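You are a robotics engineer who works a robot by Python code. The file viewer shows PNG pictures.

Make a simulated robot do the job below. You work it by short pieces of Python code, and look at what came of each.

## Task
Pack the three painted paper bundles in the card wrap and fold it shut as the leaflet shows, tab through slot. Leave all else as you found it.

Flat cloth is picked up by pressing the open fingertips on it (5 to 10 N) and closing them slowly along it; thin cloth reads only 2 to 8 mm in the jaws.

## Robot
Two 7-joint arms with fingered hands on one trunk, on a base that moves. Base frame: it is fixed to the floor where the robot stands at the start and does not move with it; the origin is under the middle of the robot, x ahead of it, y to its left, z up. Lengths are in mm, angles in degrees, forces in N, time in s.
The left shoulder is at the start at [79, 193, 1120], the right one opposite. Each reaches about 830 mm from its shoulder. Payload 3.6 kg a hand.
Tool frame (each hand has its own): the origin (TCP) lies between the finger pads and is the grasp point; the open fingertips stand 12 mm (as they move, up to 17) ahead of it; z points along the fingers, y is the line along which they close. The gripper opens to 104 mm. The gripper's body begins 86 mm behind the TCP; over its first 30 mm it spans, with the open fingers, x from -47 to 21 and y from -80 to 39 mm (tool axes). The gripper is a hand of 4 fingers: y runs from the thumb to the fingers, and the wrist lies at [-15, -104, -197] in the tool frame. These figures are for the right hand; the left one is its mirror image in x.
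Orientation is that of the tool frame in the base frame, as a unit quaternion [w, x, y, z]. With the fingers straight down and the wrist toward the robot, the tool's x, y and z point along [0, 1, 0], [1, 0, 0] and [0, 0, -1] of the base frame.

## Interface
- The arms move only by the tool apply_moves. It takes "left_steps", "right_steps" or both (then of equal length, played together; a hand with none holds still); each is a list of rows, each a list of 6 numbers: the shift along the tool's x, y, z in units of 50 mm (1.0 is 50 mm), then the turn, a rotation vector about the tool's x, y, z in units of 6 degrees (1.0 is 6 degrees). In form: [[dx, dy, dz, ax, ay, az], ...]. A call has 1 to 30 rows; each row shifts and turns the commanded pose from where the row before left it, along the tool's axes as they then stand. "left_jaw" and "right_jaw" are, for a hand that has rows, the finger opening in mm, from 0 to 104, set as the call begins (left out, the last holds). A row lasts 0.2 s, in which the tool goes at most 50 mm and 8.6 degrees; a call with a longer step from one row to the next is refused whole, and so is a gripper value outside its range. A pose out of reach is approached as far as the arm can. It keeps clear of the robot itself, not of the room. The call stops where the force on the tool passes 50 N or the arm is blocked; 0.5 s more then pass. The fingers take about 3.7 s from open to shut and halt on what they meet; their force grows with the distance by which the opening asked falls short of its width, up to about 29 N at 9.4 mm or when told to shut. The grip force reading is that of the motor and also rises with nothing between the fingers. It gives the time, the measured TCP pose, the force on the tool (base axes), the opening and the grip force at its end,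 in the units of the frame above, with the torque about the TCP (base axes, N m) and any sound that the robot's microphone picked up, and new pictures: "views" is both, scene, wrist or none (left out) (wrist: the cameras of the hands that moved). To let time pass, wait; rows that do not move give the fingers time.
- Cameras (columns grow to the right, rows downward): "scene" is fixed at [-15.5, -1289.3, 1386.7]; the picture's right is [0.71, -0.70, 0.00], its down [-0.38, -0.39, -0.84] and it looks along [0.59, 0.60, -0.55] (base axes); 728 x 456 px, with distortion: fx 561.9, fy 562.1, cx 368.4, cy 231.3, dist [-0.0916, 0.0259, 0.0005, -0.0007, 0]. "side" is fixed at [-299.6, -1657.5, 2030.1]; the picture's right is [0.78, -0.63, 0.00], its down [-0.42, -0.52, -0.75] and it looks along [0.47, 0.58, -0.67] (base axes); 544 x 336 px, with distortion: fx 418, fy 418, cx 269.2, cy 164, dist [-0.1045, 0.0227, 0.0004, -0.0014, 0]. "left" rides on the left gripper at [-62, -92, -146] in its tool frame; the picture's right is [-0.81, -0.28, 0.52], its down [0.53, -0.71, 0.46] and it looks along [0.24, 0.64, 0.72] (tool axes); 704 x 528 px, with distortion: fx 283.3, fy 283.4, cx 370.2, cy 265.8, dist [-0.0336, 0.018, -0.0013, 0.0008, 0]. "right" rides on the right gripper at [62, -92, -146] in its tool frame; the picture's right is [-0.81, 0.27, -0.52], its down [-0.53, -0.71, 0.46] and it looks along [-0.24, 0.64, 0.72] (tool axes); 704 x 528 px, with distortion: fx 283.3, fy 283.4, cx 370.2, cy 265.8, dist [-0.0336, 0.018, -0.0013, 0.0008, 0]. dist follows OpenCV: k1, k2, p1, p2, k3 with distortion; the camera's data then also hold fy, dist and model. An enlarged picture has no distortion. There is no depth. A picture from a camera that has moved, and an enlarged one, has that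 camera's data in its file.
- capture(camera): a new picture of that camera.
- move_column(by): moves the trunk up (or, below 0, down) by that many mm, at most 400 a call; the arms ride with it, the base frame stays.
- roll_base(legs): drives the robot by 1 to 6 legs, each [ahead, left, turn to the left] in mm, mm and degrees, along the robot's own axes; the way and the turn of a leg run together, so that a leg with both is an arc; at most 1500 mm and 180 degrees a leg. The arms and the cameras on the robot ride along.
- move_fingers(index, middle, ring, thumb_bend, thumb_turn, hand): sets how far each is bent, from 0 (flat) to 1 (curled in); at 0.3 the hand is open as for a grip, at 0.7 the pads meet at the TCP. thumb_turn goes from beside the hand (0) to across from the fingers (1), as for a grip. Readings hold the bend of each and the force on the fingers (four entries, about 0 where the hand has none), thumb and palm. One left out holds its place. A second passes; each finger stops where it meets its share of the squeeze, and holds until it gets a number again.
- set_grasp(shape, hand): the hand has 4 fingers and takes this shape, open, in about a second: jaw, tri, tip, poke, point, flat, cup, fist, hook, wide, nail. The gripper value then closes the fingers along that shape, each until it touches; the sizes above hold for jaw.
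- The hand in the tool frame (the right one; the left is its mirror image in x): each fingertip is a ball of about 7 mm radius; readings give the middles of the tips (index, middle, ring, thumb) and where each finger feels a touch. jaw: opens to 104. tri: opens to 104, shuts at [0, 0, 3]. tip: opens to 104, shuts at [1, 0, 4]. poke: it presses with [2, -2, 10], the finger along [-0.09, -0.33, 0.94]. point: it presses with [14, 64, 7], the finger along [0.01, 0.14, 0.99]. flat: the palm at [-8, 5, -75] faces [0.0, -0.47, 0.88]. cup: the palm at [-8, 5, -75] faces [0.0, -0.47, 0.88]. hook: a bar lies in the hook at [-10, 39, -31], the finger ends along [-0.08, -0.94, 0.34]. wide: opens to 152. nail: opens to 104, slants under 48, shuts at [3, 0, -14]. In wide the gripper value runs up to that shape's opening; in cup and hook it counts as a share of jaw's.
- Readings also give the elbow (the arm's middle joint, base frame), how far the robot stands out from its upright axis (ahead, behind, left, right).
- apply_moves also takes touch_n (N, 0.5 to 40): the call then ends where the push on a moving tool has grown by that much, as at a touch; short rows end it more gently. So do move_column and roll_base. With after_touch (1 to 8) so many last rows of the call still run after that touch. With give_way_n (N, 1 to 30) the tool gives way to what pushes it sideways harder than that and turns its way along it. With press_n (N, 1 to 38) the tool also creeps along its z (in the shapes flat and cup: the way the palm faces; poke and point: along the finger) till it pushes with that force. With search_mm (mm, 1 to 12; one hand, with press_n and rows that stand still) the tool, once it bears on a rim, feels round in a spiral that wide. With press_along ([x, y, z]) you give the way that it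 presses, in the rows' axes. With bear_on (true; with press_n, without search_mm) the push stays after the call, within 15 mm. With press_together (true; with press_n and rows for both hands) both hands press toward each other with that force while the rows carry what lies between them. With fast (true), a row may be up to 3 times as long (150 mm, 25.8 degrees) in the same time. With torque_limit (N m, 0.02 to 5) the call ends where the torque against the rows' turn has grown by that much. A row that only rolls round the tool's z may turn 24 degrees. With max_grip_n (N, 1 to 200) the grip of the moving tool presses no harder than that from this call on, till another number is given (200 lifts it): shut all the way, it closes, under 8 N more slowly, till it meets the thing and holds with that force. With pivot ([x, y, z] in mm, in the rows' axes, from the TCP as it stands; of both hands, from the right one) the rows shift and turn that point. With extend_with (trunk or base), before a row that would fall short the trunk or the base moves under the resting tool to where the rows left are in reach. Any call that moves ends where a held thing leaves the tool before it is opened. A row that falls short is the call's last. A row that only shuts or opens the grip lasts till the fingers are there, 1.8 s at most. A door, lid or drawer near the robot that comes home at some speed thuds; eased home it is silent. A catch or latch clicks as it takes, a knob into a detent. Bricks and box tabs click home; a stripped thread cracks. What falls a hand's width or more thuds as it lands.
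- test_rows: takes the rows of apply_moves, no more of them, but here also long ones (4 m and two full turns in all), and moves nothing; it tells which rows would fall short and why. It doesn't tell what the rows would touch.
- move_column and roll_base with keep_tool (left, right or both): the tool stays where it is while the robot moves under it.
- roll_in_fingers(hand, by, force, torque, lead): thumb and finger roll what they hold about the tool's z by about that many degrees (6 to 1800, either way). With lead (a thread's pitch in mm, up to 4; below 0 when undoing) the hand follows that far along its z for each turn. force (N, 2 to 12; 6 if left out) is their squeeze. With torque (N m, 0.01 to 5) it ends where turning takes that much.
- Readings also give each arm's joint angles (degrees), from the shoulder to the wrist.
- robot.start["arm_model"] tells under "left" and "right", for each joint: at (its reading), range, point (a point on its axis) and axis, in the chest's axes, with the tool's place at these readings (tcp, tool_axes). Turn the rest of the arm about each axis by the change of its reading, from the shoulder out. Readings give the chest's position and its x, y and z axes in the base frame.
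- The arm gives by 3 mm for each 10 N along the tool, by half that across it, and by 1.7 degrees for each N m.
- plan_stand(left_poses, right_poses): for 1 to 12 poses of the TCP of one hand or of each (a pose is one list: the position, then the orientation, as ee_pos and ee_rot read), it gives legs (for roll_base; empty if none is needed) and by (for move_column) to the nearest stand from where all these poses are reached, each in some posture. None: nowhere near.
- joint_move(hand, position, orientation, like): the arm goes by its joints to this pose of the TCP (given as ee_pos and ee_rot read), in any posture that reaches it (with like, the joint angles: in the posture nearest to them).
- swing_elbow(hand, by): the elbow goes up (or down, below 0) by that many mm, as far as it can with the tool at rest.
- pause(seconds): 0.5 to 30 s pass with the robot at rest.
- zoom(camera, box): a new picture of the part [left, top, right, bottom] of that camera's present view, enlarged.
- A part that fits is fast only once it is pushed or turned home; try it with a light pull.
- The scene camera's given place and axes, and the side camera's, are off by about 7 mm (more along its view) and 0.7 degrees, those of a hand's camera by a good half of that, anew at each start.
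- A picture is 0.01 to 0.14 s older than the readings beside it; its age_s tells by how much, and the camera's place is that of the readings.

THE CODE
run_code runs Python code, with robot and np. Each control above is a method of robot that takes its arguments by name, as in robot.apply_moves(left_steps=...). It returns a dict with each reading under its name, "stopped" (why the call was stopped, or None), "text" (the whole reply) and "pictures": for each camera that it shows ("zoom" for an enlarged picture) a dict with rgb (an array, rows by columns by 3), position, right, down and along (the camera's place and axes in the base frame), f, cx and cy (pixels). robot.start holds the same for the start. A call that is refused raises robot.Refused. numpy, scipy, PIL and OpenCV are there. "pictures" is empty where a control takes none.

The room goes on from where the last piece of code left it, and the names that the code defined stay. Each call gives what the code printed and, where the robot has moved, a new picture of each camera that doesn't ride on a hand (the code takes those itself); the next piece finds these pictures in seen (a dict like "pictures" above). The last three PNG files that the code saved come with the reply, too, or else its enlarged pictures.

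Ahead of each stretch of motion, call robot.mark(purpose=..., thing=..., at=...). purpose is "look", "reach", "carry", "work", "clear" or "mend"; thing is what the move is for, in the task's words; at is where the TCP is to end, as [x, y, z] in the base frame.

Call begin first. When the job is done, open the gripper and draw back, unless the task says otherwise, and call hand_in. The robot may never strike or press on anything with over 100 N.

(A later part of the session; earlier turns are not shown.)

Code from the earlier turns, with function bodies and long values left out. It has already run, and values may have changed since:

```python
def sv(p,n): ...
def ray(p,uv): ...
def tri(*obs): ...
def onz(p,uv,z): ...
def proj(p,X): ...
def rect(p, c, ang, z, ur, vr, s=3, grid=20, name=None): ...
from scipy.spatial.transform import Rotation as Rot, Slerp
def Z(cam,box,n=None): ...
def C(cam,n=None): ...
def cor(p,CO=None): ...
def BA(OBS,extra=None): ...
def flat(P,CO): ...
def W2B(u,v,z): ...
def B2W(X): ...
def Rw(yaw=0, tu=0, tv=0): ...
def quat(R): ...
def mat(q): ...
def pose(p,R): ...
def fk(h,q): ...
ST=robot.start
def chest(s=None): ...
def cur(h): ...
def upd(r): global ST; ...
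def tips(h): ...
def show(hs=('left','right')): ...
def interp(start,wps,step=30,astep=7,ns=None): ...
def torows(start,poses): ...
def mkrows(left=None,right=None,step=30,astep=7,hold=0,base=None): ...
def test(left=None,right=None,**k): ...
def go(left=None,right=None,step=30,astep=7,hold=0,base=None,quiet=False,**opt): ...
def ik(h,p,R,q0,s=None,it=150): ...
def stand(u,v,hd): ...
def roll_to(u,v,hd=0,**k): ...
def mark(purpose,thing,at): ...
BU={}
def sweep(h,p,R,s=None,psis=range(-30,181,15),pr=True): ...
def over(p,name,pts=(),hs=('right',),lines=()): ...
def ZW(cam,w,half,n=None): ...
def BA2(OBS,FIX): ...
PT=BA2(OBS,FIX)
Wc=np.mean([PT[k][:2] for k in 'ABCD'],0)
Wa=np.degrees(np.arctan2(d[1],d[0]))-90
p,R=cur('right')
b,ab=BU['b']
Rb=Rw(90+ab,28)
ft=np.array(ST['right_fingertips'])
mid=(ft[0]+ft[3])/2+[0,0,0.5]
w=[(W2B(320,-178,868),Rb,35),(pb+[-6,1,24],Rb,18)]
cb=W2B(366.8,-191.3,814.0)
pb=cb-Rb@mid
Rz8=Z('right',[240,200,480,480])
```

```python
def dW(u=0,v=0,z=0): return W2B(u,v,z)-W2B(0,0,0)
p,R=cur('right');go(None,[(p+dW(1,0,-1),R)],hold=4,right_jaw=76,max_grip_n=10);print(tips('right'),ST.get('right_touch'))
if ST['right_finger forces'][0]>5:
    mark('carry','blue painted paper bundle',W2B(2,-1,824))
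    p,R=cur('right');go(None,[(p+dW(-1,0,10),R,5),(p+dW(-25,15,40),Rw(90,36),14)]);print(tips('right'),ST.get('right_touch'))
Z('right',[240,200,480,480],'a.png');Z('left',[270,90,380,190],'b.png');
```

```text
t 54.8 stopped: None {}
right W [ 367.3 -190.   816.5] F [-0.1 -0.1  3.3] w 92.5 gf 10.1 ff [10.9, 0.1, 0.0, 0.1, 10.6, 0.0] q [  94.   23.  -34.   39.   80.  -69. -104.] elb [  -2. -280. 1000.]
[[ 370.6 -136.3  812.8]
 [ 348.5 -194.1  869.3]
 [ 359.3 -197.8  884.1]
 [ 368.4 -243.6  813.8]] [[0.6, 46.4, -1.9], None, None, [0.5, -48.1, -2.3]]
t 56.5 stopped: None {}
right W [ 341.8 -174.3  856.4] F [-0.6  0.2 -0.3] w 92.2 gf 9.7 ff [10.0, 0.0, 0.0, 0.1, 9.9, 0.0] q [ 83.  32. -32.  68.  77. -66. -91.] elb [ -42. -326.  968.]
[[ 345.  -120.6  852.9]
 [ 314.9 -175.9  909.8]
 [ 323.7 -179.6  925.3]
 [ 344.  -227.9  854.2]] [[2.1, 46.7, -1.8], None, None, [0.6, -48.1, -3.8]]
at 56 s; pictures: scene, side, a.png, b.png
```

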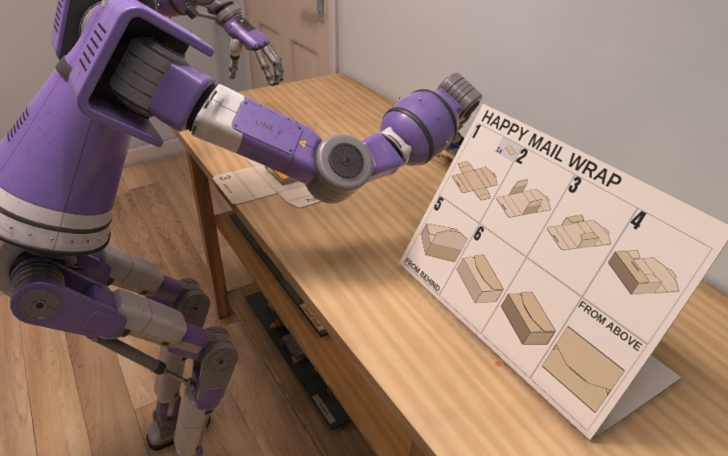

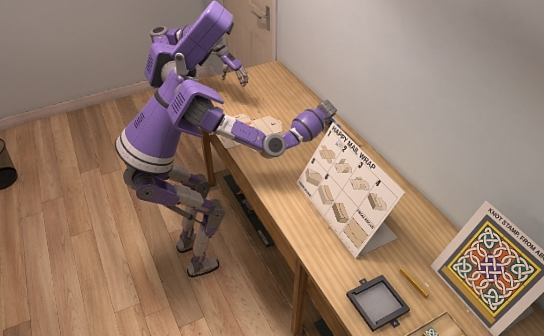

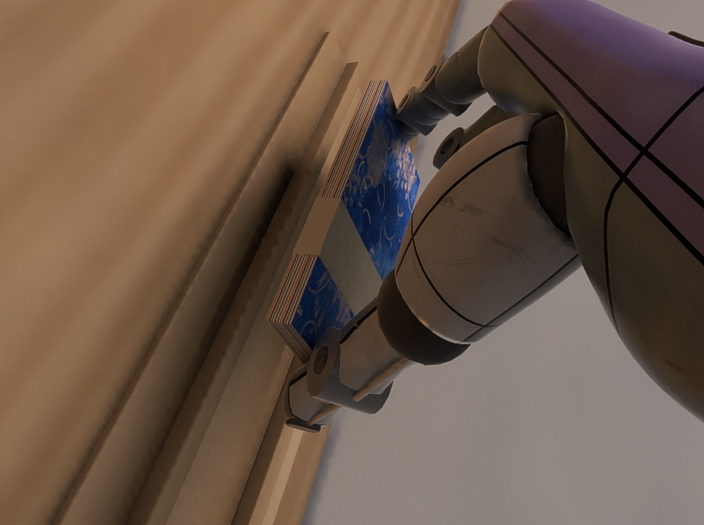

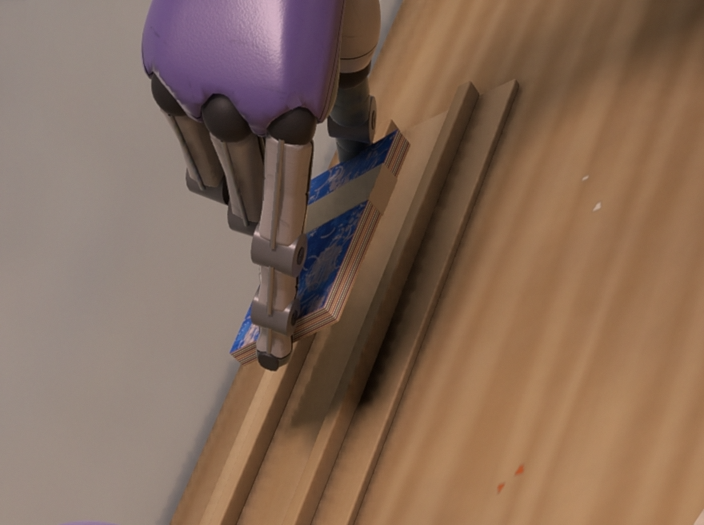

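```python
r=roll_to(-455,0);show();print(B2W(ST['robot x, y, heading']))
Rp=Rw(90,39.5)
ft=np.array(ST['right_fingertips']);mid=(ft[0]+ft[3])/2
pp_=W2B(4.5,-1.3,821)-Rp@mid
w=[(pp_+dW(30,-20,42),Rp,35),(pp_+dW(0,0,16),Rp,14)]
test(None,w+[(pp_,Rp)]);sweep('right',pp_,Rp,psis=(30,45,60,75,90))
```

```text
t 58.2 stopped: None {}
left W [-73.4 207.4 948.5] F [-0.1  0.2 -0.1] w 103.8 gf 0.1 ff [0.0, 0.0, 0.0, 0.0, 0.0, 0.0] q [ 98.  87. -60. 136.  98. -59.  -7.] elb [-329.  498. 1115.]
right W [ 237.  -196.5  856.1] F [-0.8 -0.4 -0.3] w 92.2 gf 10.5 ff [10.0, 0.0, 0.0, 0.1, 10.0, 0.1] q [ 83.  32. -32.  68.  77. -66. -92.] elb [-148. -347.  966.]
[-454.5   -3.3  -12.8]
13 rows: every row is in reach
right fingertips at the last pose, as now bent (base frame): [[635.0, -320.0, 821.0], [591.0, -367.0, 875.0], [598.0, -371.0, 891.0], [612.0, -425.0, 821.0]]
d 310
30 [-275. -296.  840.] [[47, 22, -36, 129, 31, -73, -51], [47, 22, -36, 129, -149, 73, 129]]
45 [-242. -341.  877.] [[57, 32, -47, 129, 32, -66, -38], [57, 32, -47, 129, -148, 66, 142]]
60 [-207. -372.  926.] [[70, 39, -63, 129, 31, -58, -25], [70, 39, -63, 129, -149, 58, 155]]
75 [-174. -388.  982.] [[87, 44, -81, 129, 28, -52, -10], [87, 44, -81, 129, -152, 52, 170]]
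90 [-144. -388. 1042.] [[105, 43, -101, 129, 22, -46, 7]]
at 58 s; pictures: scene, side
```

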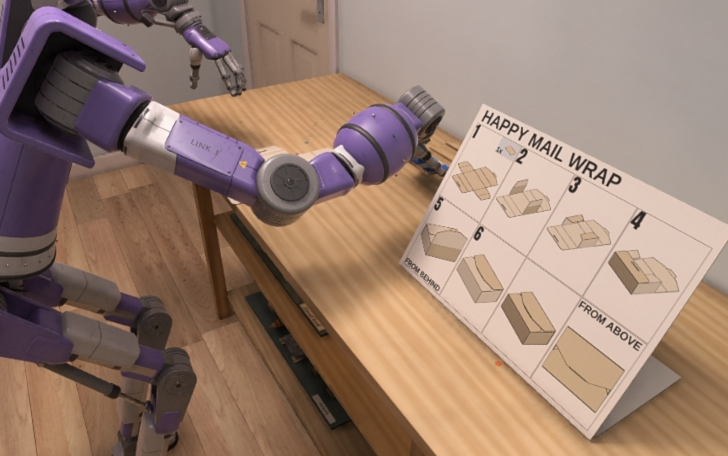

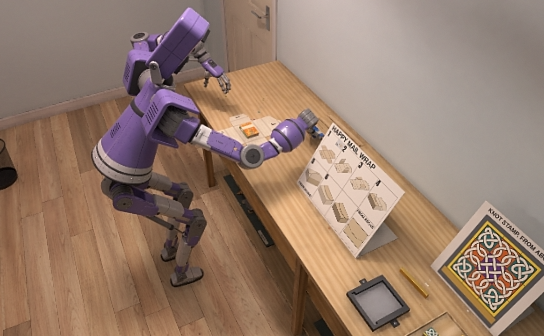

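```python
go(None,w,hold=1);print(tips('right'))
ZW('left',(0,0,820),70,'a.png');Z('right',[200,200,480,480],'b.png');
```

```text
t 61.1 stopped: None {}
right W [  1.2   0.4 839.4] F [-0.4  0.1 -0.4] w 92.2 gf 10.0 ff [10.0, 0.0, 0.0, 0.0, 10.2, 0.0] q [ 57.  30. -45. 131.  33. -69. -39.] elb [-240. -334.  876.]
[[  4.3  54.1 836.2]
 [-28.9  -1.5 891. ]
 [-21.1  -5.2 907. ]
 [  3.6 -53.2 837.2]]
at 61 s; pictures: scene, side, a.png, b.png
```

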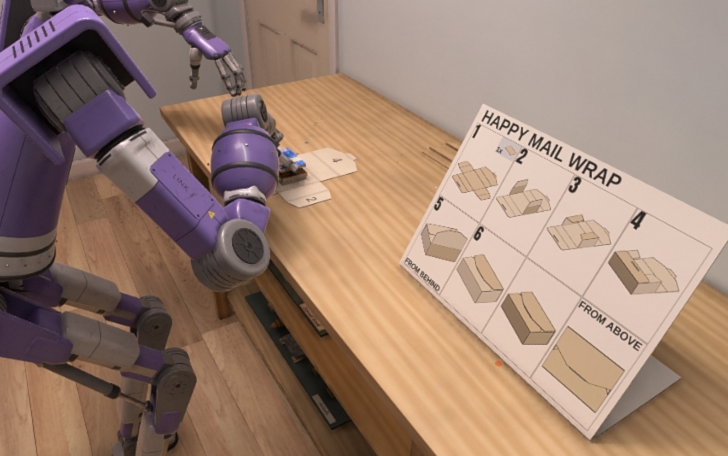

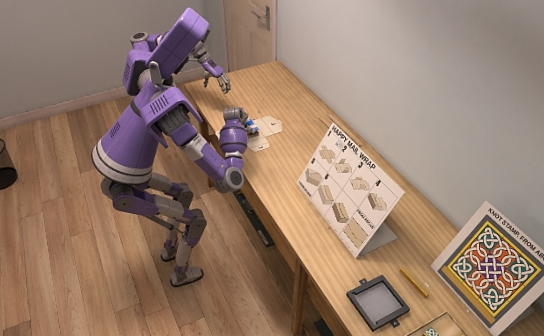

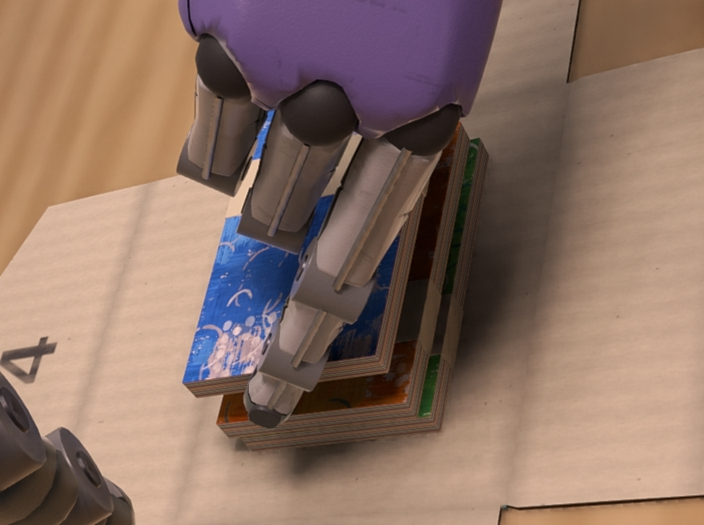

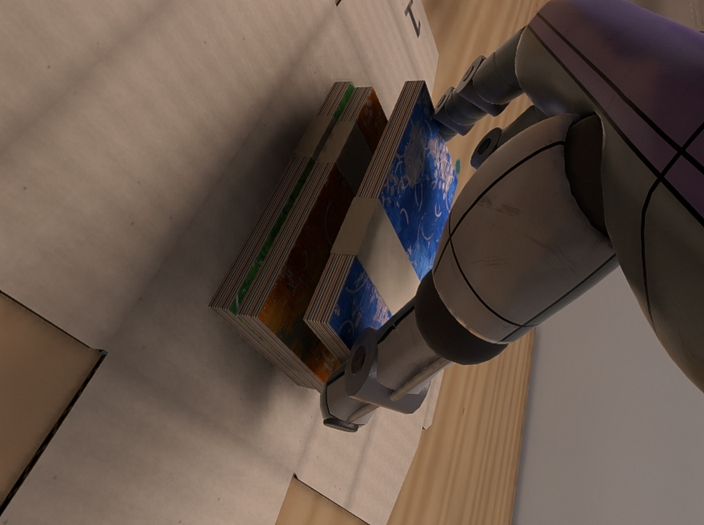

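```python
p,R=cur('right')
r=go(None,[(p+dW(0,-1.5,-11),R,6),(p+dW(0,-1.5,-20),R,2)],touch_n=2);print(tips('right'))
p,R=cur('right')
if r['stopped'] and p[2]<827:
    mark('clear','blue painted paper bundle',p+[0,0,30])
    go(None,[(p+[0,0,0.6],R,.2),(p+dW(0,0,18),R,9),(p+dW(0,-15,45),Rw(90,25),18)],right_jaw=104,max_grip_n=200)
ZW('left',(0,0,820),90,'a.png');Z('right',[100,100,580,528],'b.png');
```

```text
t 62.8 stopped: stopped in row 6 (right hand): the force on the tool changed by as much as was asked; the commanded pose now lies on the row's line, as far along as the tool got {}
right W [  0.9  -1.7 825.5] F [-1.4  0.1  1.1] w 95.7 gf 10.1 ff [10.5, 0.0, 0.0, 0.0, 10.6, 0.0] q [ 56.  31. -45. 130.  32. -67. -40.] elb [-245. -340.  874.]
[[  3.5  49.9 822.9]
 [-29.2  -3.8 877.1]
 [-21.4  -7.4 893.1]
 [  2.4 -57.2 822.6]]
t 65.8 stopped: None {}
right W [  1.5 -14.7 871.2] F [-0.8  0.1 -0.1] w 101.9 gf 0.0 ff [0.1, 0.1, 0.1, 0.0, 0.0, 0.0] q [ 68.  29. -40. 126.  53. -82. -34.] elb [-194. -328.  905.]
at 66 s; pictures: scene, side, a.png, b.png
```

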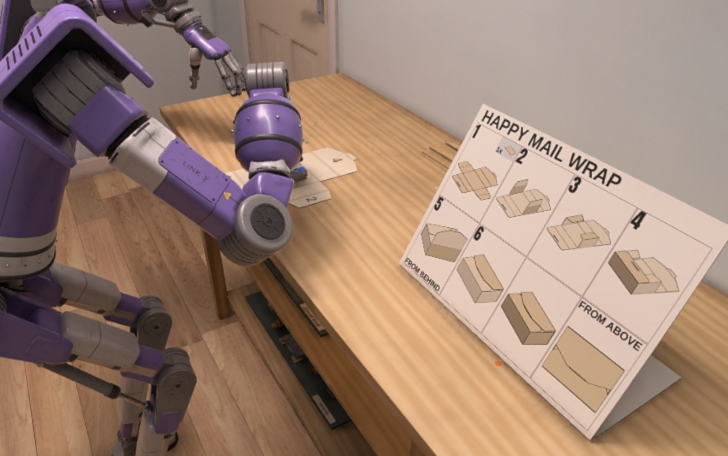

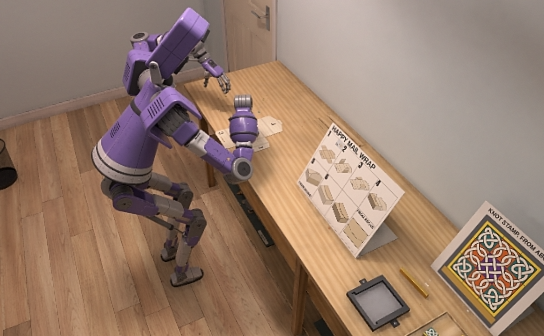

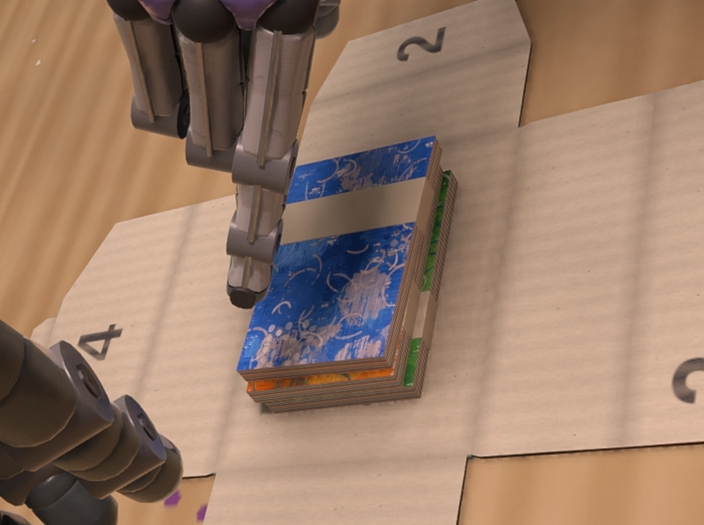

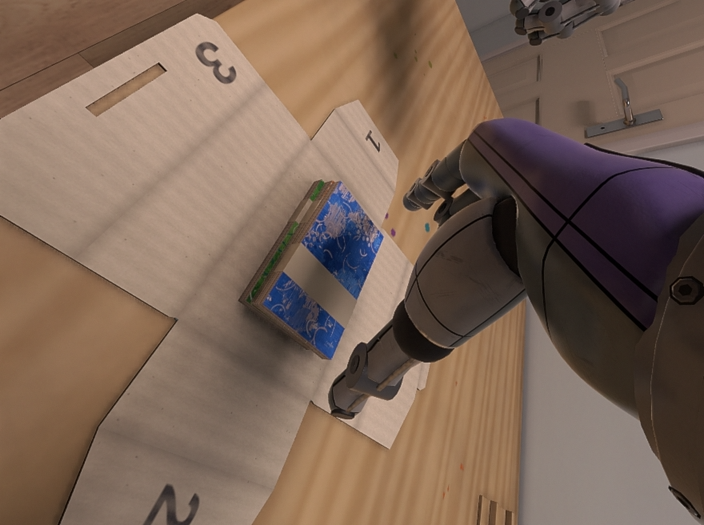

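```python
mark('reach','card wrap, flap 1',W2B(0,130,800))
upd(robot.set_grasp(shape='nail',hand='left'));print(ST['left_fingertips'],ST['left_bend'])
Rh=Rw(90,25);fi=np.array(ST['right_fingertips'][0]);ph=W2B(3,-33,824.5+7)-Rh@fi
wl=[(W2B(-15,150,880),Rw(-85),30),(W2B(0,133,830),Rw(-90),17)];wr=[(ph+[0,0,25],Rh,18),(ph+[0,0,6],Rh,7)]
test(wl+[(W2B(0,133,795),Rw(-90)),(W2B(0,40,830),Rw(-90))],wr)
go(wl,wr,left_jaw=46,hold=1);print(ST['left_fingertips'],ST['left_bend']);print(tips('left'),tips('right'))
ZW('right',(0,130,850),70,'a.png');ZW('scene',(0,130,850),40,'b.png');Z('left',[240,180,520,460],'c.png');
```

```text
[[-0.4, 56.3, 3.1], [9.3, -3.9, -43.6], [24.4, -5.6, -51.0], [0.0, -58.9, 2.7]] [0.31, 0.9, 0.92, 0.3, 0.97]
15 rows: every row is in reach
left fingertips at the last pose, as now bent (base frame): [[615.0, -385.0, 827.0], [637.0, -329.0, 873.0], [653.0, -329.0, 881.0], [640.0, -273.0, 828.0]]
right fingertips at the last pose, as now bent (base frame): [[615.0, -406.0, 839.0], [590.0, -462.0, 888.0], [600.0, -468.0, 902.0], [590.0, -519.0, 839.0]]
t 69.2 stopped: None {}
left W [ -1.6 133.5 829.7] F [-0.3 -0.2  0.5] w 45.3 gf 0.0 ff [0.0, 0.1, 0.0, 0.0, 0.0, 0.0] q [ 92.  56. -68. 107. 100. -65. -48.] elb [-198.  432. 1029.]
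right W [  2.3 -92.9 841.2] F [-0.4  0.   0.1] w 101.9 gf 0.0 ff [0.0, 0.0, 0.0, 0.1, 0.0, 0.0] q [ 58.  42. -32. 126.  62. -73. -46.] elb [-253. -391.  913.]
[[-1.2, 29.8, -13.7], [9.0, -4.4, -46.5], [25.0, -7.1, -55.8], [-0.7, -30.9, -15.2]] [0.62, 0.93, 0.95, 0.39, 1.0]
[[ -2.9 103.7 843.5]
 [  7.6 137.9 876.2]
 [ 23.6 140.6 885.4]
 [ -2.1 164.4 844.8]] [[   3.6  -35.6  837.8]
 [  -9.2  -97.   887.7]
 [   2.1 -100.6  901.4]
 [   4.  -151.7  839.4]]
at 69 s; pictures: scene, side, a.png, b.png, c.png
```

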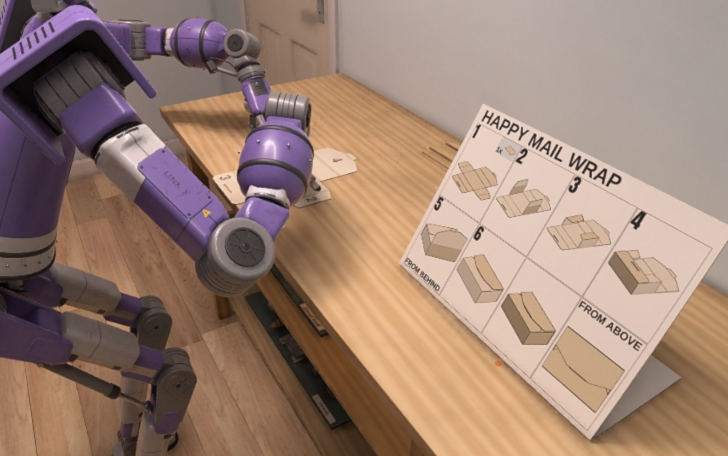

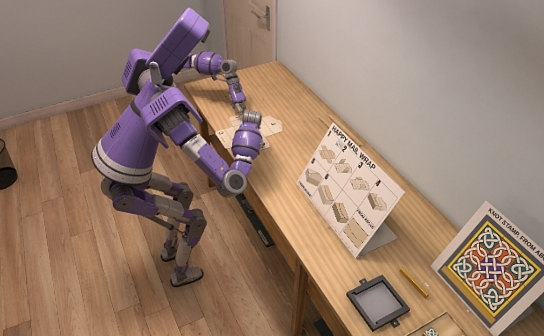

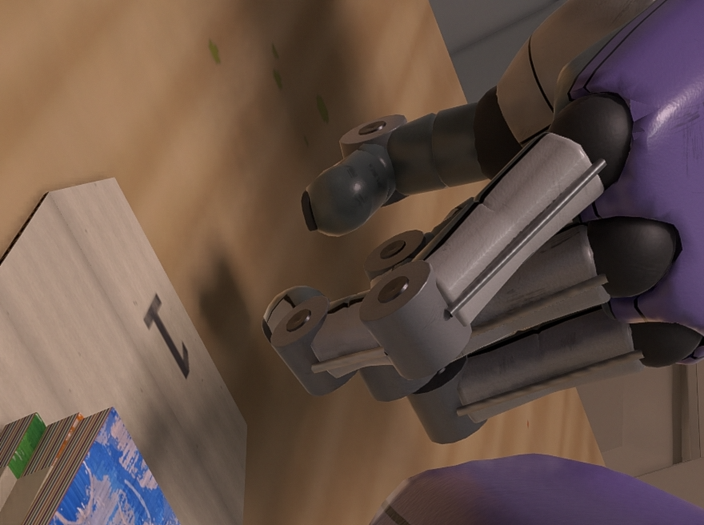

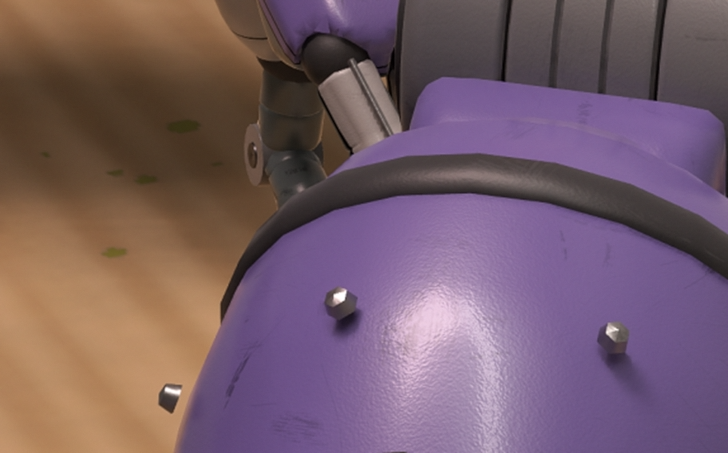

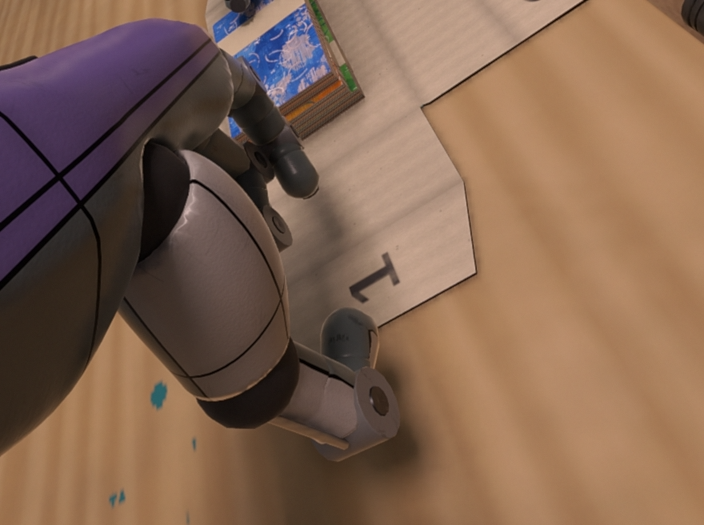

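```python
n1=ZW('right',(-2,168,848),17,'a.png');n2=ZW('left',(-2,172,850),45,'b.png');n3=ZW('side',(-2,135,855),18,'c.png')
over(n1,'a.png',hs=['left']);over(n2,'b.png',hs=['left'])
```

```text
at 69 s; pictures: c.png, a.png, b.png
```

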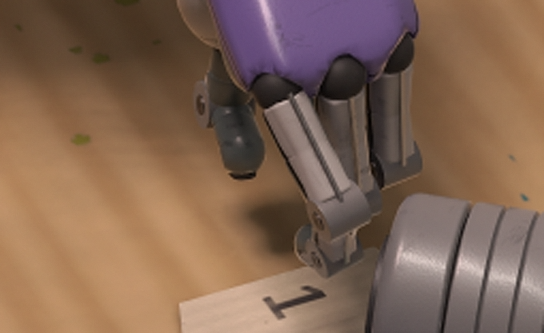

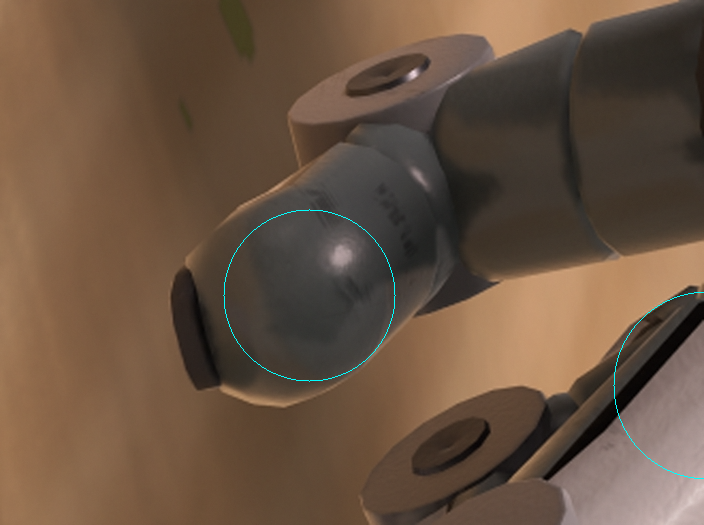

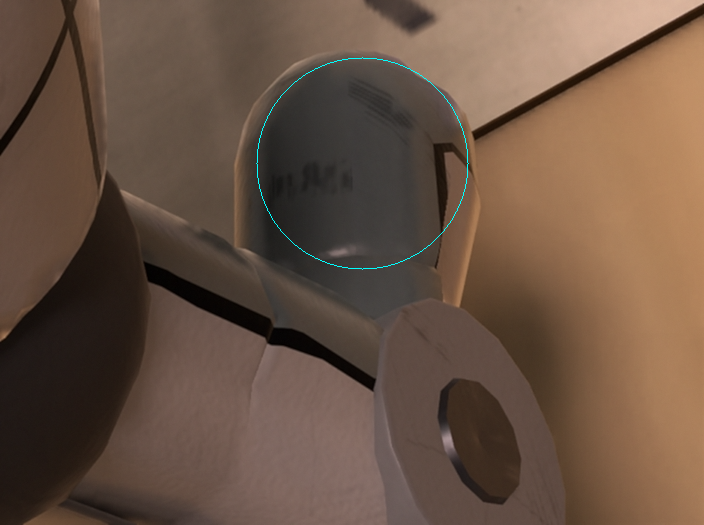

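```python
def totool(h,X):
    p,R=cur(h);return (R.T@(np.array(X)-p)).round(1)
def onplane(p,uv,X0,n):
    o,d=ray(p,uv);return o+d*((X0-o)@n)/(d@n)
X,e=tri((cor(n1),(388,72)),(cor(n2),(483,440)));print('IP',totool('left',X),e)
X,e=tri((cor(n1),(290,305)),(cor(n2),(357,172)));print('ball',totool('left',X),e)
p,R=cur('left')
print('nail',totool('left',onplane(cor(n1),(192,328),X,R[:,0])),totool('left',tri((cor(n1),(192,328)),(cor(n3),(243,177)))[0]),totool('left',tri((cor(n1),(290,305)),(cor(n3),(241,153)))[0]))
n4=ZW('right',(0,130,850),70)
for nm,a_,b_ in [('DIP',(299,319),(313,256)),('PIP',(391,288),(320,221))]:
    X,e=tri((cor(n4),a_),(cor(n3),b_));print(nm,totool('left',X),e,totool('left',onplane(cor(n4),a_,p+R@[-10,0,0],R[:,0])))
Lz8=Z('left',[240,140,580,460]);rect(cor(Lz8),Wc,Wa,801.4,(-70,60),(50,170),s=5,grid=10,name='a.png');
```

```text
IP [ -7.  -52.2 -22.4] [0.9, 0.9]
ball [ -0.2 -30.8 -13.8] [0.5, 0.5]
nail [ -0.2 -37.2  -3.6] [ -4.3 -25.7  -7.2] [ -1.9 -30.4 -13.7]
DIP [ -6.4  41.8 -17.7] [0.7, 0.7] [-10.   52.6 -21.4]
PIP [ -9.4  55.2 -41.1] [0.3, 0.3] [-10.   55.9 -41.3]
at 69 s; pictures: a.png
```

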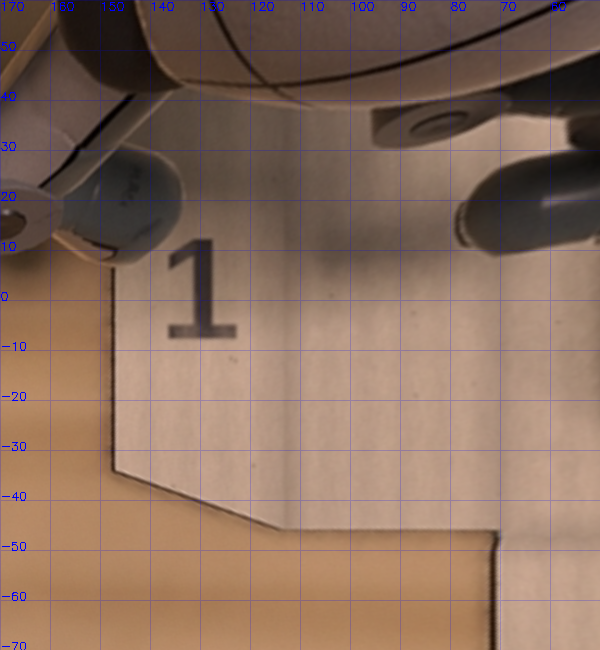

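```python
def down_in_tool(h): return [float(x) for x in cur(h)[1].T@[0,0,-1]]
def press(h,n,rows=5,**k):
    r=upd(robot.apply_moves(**{h+'_steps':[[0]*6]*rows},press_n=n,press_along=down_in_tool(h),**k));show((h,));print('mean',Fm(h));return r
def Fm(h):
    return Rot.from_euler('z',-Wa,degrees=True).apply(ST.get(h+'_mean force',ST[h+'_contact_force'])).round(2)
mark('work','card wrap, flap 1',W2B(0,125,795))
press('right',6,rows=6,bear_on=True);print(tips('right'))
Rn=Rw(-90,0,-3)
print(Rn@[0,-27,-5],Rn@[0,26,-5])
r=go([(W2B(0,125.5,801),Rn,10),(W2B(0,125.5,791),Rn,2)],touch_n=2);print(tips('left'),ST.get('left_touch'));show()
Z('left',[300,240,480,420],'a.png');ZW('right',(0,135,810),35,'b.png');
```

```text
t 70.9 stopped: None {}
right W [  1.4 -92.5 831.6] F [ 0.5 -0.6  4.7] w 103.9 gf 0.0 ff [4.0, 0.0, 0.0, 0.0, 0.1, 0.0] q [ 57.  42. -32. 126.  62. -72. -46.] elb [-252. -391.  909.]
mean [ 0.02 -0.2   1.98]
[[   2.1  -31.7  830.2]
 [ -10.1  -97.1  878. ]
 [   1.1 -100.8  891.7]
 [   3.2 -151.2  829.2]]
[ 5.84960229 26.58881725  3.58007686] [ -5.52258167 -25.10237575   6.35388254]
t 73.7 stopped: stopped in row 8 (left hand): the force on the tool changed by as much as was asked; the commanded pose now lies on the row's line, as far along as the tool got {}
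left W [  1.2 124.5 795.4] F [0.8 0.2 0. ] w 45.5 gf 0.0 ff [0.0, 0.0, 0.0, 0.0, 0.0, 0.0] q [ 87.  54. -68. 104. 100. -60. -52.] elb [-202.  427. 1012.]
[[ -0.1  95.3 810.4]
 [ 10.1 130.9 841.7]
 [ 26.  134.  850.9]
 [  0.4 156.  809.2]] None
t 73.7 stopped: stopped in row 8 (left hand): the force on the tool changed by as much as was asked; the commanded pose now lies on the row's line, as far along as the tool got {}
left W [  1.2 124.5 795.4] F [0.8 0.2 0. ] w 45.5 gf 0.0 ff [0.0, 0.0, 0.0, 0.0, 0.0, 0.0] q [ 87.  54. -68. 104. 100. -60. -52.] elb [-202.  427. 1012.]
right W [  2.2 -91.6 832.2] F [ 0.9 -0.4  5.6] w 96.8 gf 0.1 ff [6.2, 0.1, 0.1, 0.0, 0.0, 0.0] q [ 56.  42. -32. 126.  62. -71. -47.] elb [-255. -394.  911.]
at 74 s; pictures: scene, side, a.png, b.png
```

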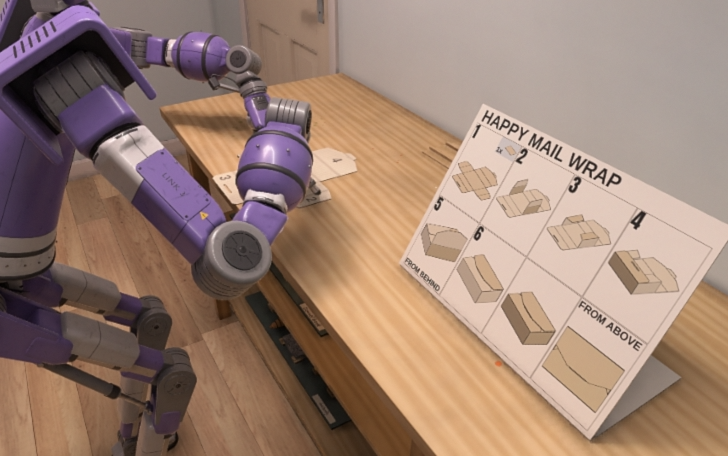

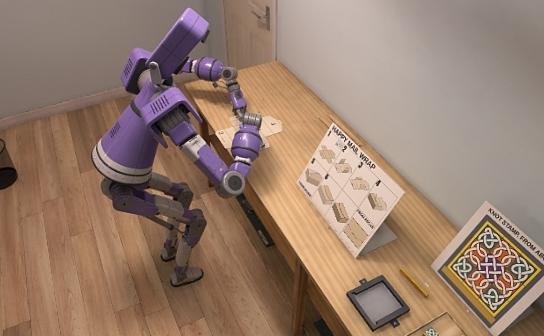

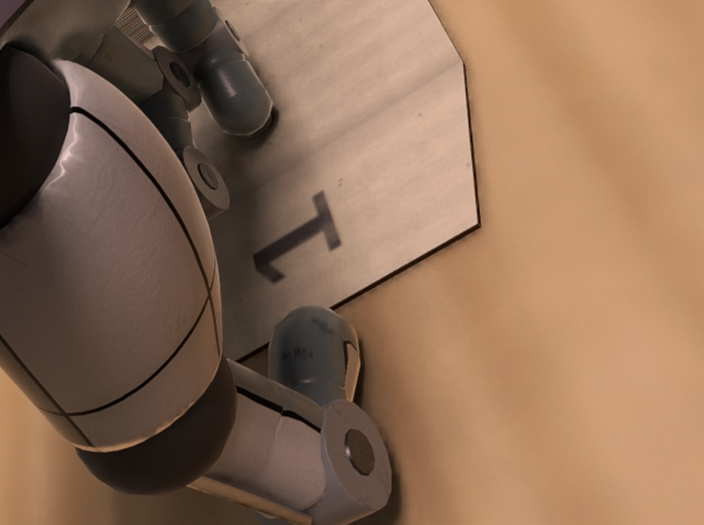

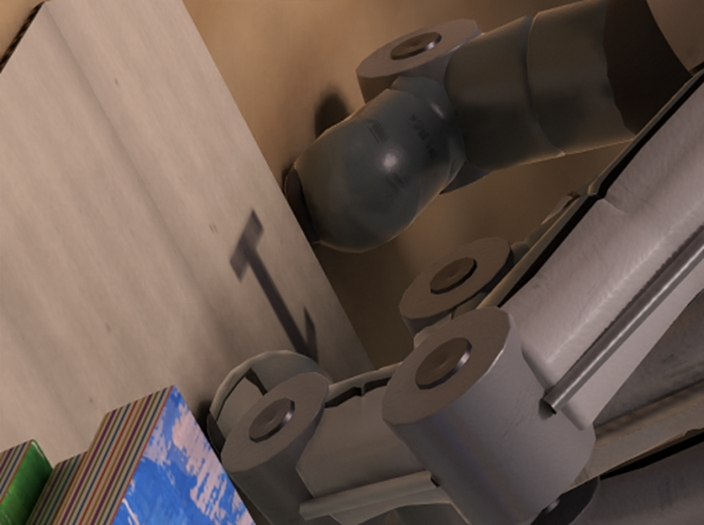

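```python
press('left',3,rows=4);print(tips('left'),ST.get('left_touch'))
p,R=cur('left')
r=go([(p+dW(0,-3,0),R,1)],hold=3,left_jaw=38,press_n=3,max_grip_n=5);print(tips('left'),ST.get('left_touch'),Fm('left'),Fm('right'))
Z('left',[300,240,480,420],'a.png');ZW('right',(0,135,810),35,'b.png');
```

```text
t 75.0 stopped: None {}
left W [  1.3 124.7 795.1] F [ 0.9 -0.7  2.6] w 45.0 gf 0.1 ff [0.1, 0.1, 0.1, 0.0, 2.1, 0.1] q [ 87.  54. -68. 104.  99. -60. -52.] elb [-202.  427. 1012.]
mean [0.27 0.19 2.52]
[[  0.1  95.5 810.1]
 [ 10.2 131.1 841.4]
 [ 26.2 134.2 850.6]
 [  0.3 155.3 808.7]] [None, None, None, [3.2, -25.3, -7.1]]
t 77.3 stopped: None {}
left W [  0.3 123.9 794.5] F [1.7 3.  2.5] w 39.3 gf 0.0 ff [2.6, 0.0, 0.0, 0.1, 3.2, 0.0] q [ 87.  54. -68. 104.  99. -60. -52.] elb [-201.  428. 1009.]
[[ -0.8  98.5 809.5]
 [  9.2 130.5 840.7]
 [ 25.2 133.6 849.9]
 [ -2.3 152.6 808.5]] [[-5.0, 23.1, -6.1], None, None, [2.9, -22.1, -7.0]] [0.44 3.71 3.24] [-0.29  0.14  6.24]
at 77 s; pictures: scene, side, a.png, b.png
```

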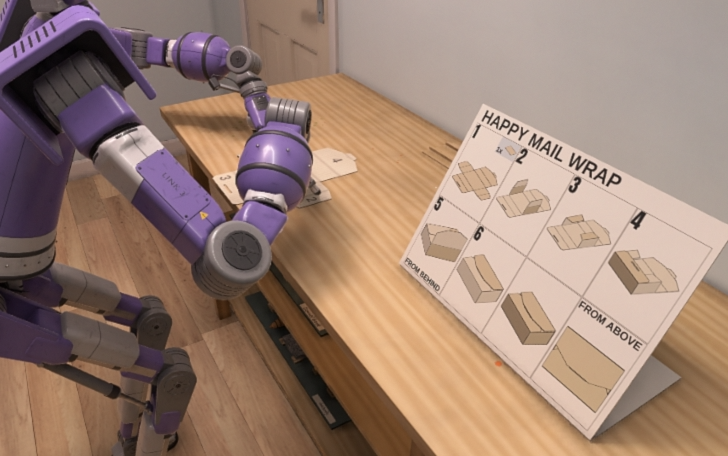

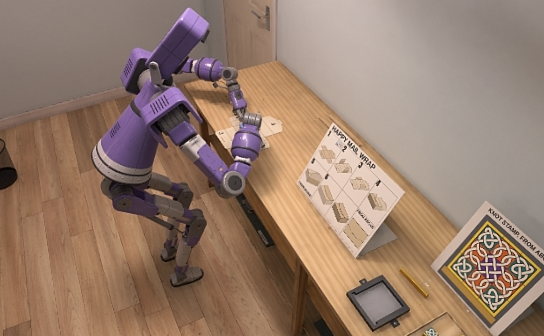

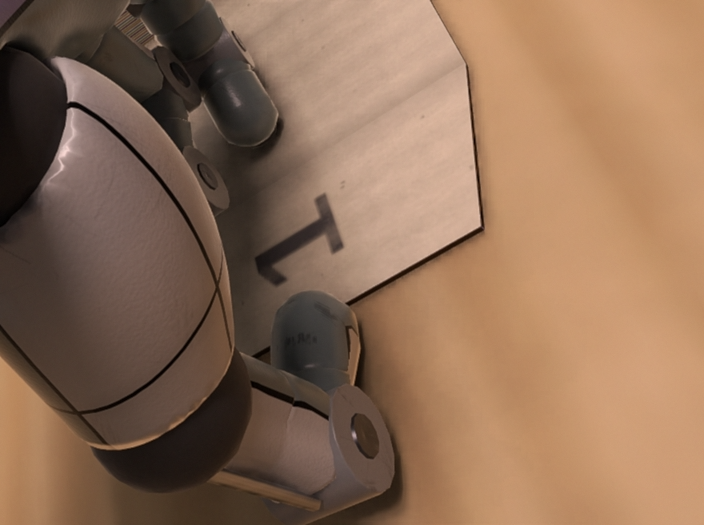

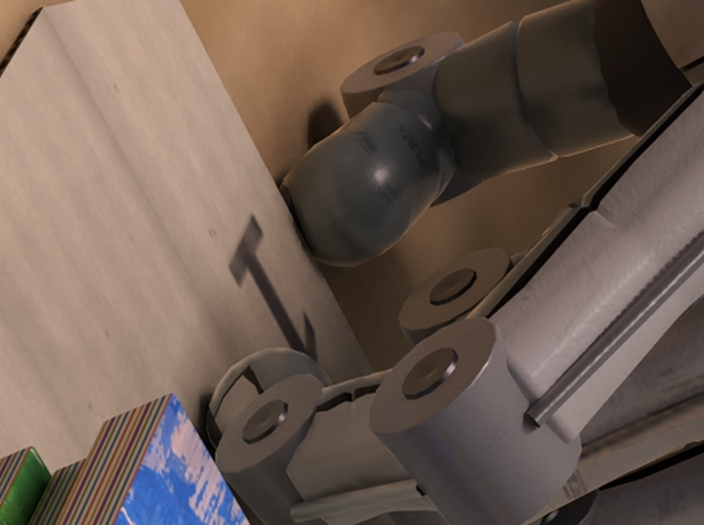

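```python
def piv(h,pt,Rnew,shift=(0,0,0),base=None):
    p,R=base or cur(h);X=p+R@np.array(pt,float)+dW(*shift);return X-Rnew@np.array(pt,float),Rnew
r=go([piv('left',[0,23,-6],Rw(-90,0,8),(0,-1.2,0))],astep=2,hold=2);print(tips('left'),ST.get('left_touch'),Fm('left'),Fm('right'))
Z('left',[300,240,480,420],'a.png');ZW('right',(0,135,810),35,'b.png');
```

```text
t 79.3 stopped: None {}
left W [  2.  124.2 799.4] F [1.2 5.  3.3] w 37.8 gf 0.0 ff [2.5, 0.1, 0.0, 0.1, 5.8, 0.0] q [ 92.  51. -72. 106.  90. -67. -41.] elb [-180.  416. 1018.]
[[  0.9  95.6 809.8]
 [ 10.9 122.4 846.1]
 [ 26.9 123.9 855.7]
 [ -0.  149.  817.7]] [[-5.4, 24.4, -6.1], None, None, [2.6, -20.5, -7.3]] [0.02 5.69 2.9 ] [ 0.1  -1.09  6.23]
at 79 s; pictures: scene, side, a.png, b.png
```

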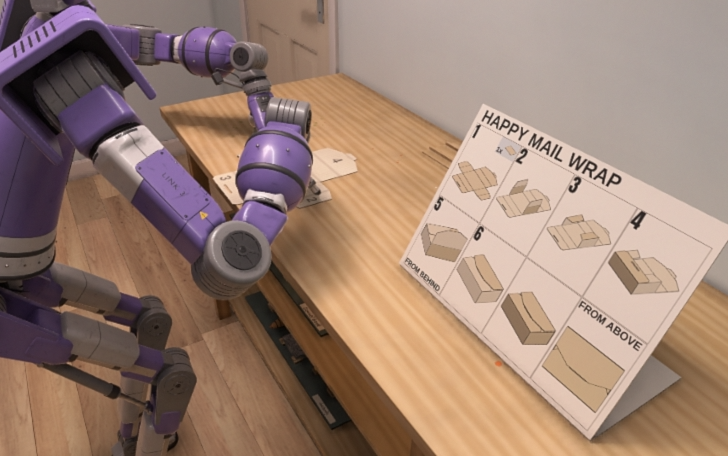

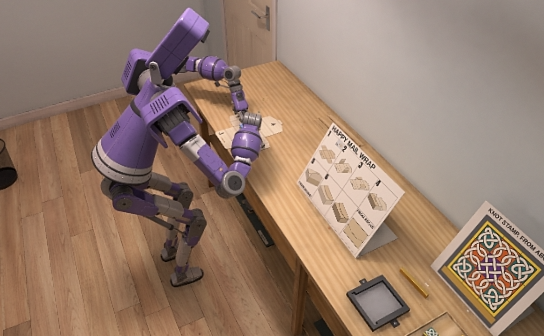

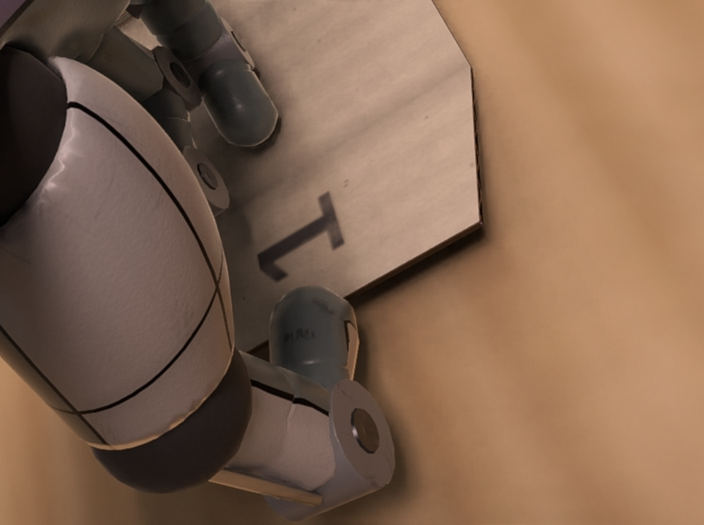

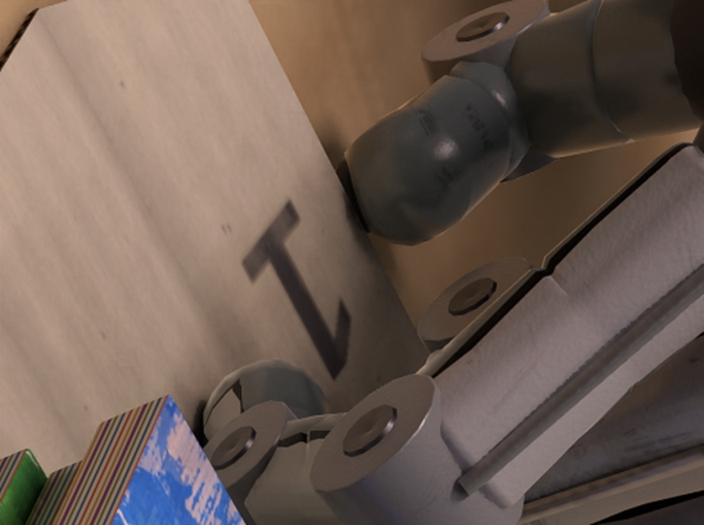

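```python
def at(pt,w,R): return (W2B(*w)-R@np.array(pt,float),R)
NT=[0,-20.5,-7.3];p,R=cur('left');n0=B2W(p+R@NT);rad=np.hypot(n0[1]-113,n0[2]-801.4);print(n0,rad)
w=[]
for ph in np.arange(21,66,5.5):
    w.append(at(NT,(n0[0],113+(rad+0.2)*np.cos(np.radians(ph)),801.4+(rad+0.2)*np.sin(np.radians(ph))),Rw(-90,0,8+(ph-15)*0.18)))
r=go(w,hold=2);print(tips('left'),ST.get('left_touch'),Fm('left'),Fm('right'))
Z('left',[300,220,500,420],'a.png');ZW('right',(0,115,815),45,'b.png');
```

```text
[  1.8 143.6 809.4] 31.628468189275303
t 81.9 stopped: None {}
left W [  1.1 107.8 815.6] F [-0.4 -0.5 -0.2] w 38.0 gf 0.1 ff [0.1, 0.0, 0.0, 0.0, 0.0, 0.1] q [ 98.  44. -75. 108.  83. -76. -30.] elb [-150.  388. 1025.]
[[  0.7  78.3 820. ]
 [  9.8  98.5 861.4]
 [ 25.8  98.3 871.1]
 [ -0.8 129.4 837.6]] [[-5.4, 24.4, -6.1], None, None, [2.6, -20.5, -7.3]] [0.22 0.14 0.12] [ 0.34 -0.6   5.29]
at 82 s; pictures: scene, side, a.png, b.png
```

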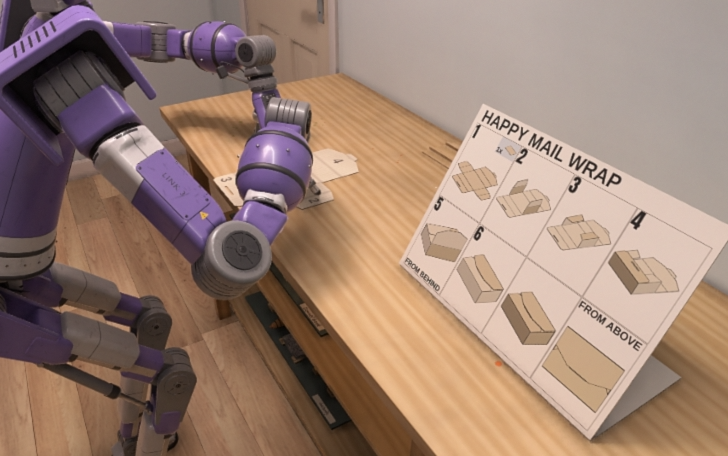

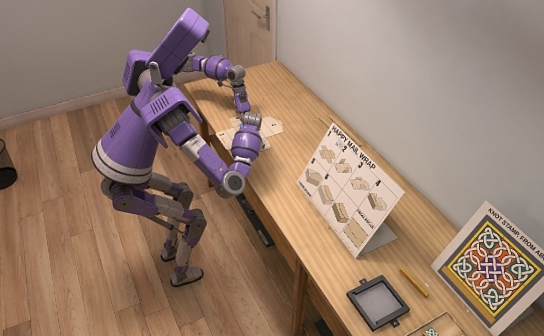

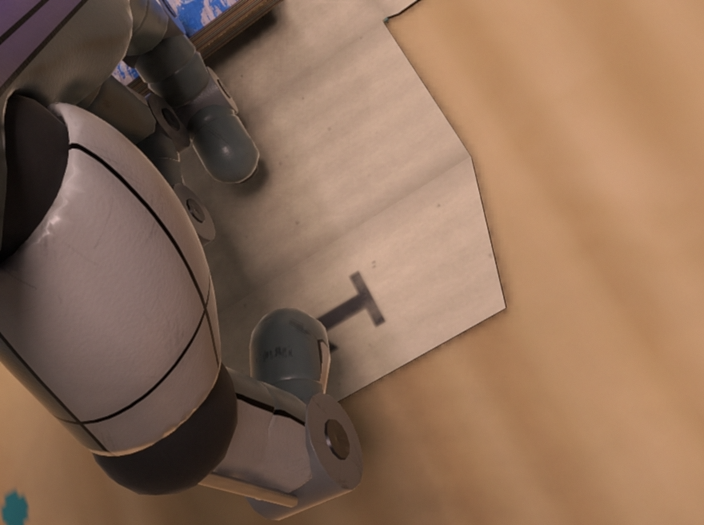

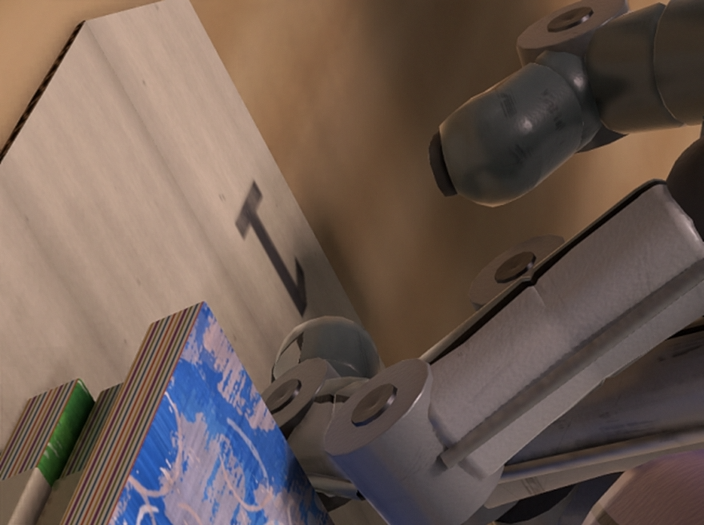

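```python
def upd(r):
    global ST
    ST={k:v for k,v in r.items() if k!='pictures'}
    return r
Lz9=Z('left',[260,120,620,460],'a.png');rect(cor(Lz9),Wc,Wa,801.4,(-90,60),(30,170),s=5,grid=10,name='a.png');Rz9=Z('right',[100,60,500,420],'b.png');rect(cor(Rz9),Wc,Wa,801.4,(-160,60),(-170,170),s=3,grid=10,name='b.png');
ZW('side',(0,60,810),35,'c.png');
```

```text
at 82 s; pictures: a.png, b.png, c.png
```

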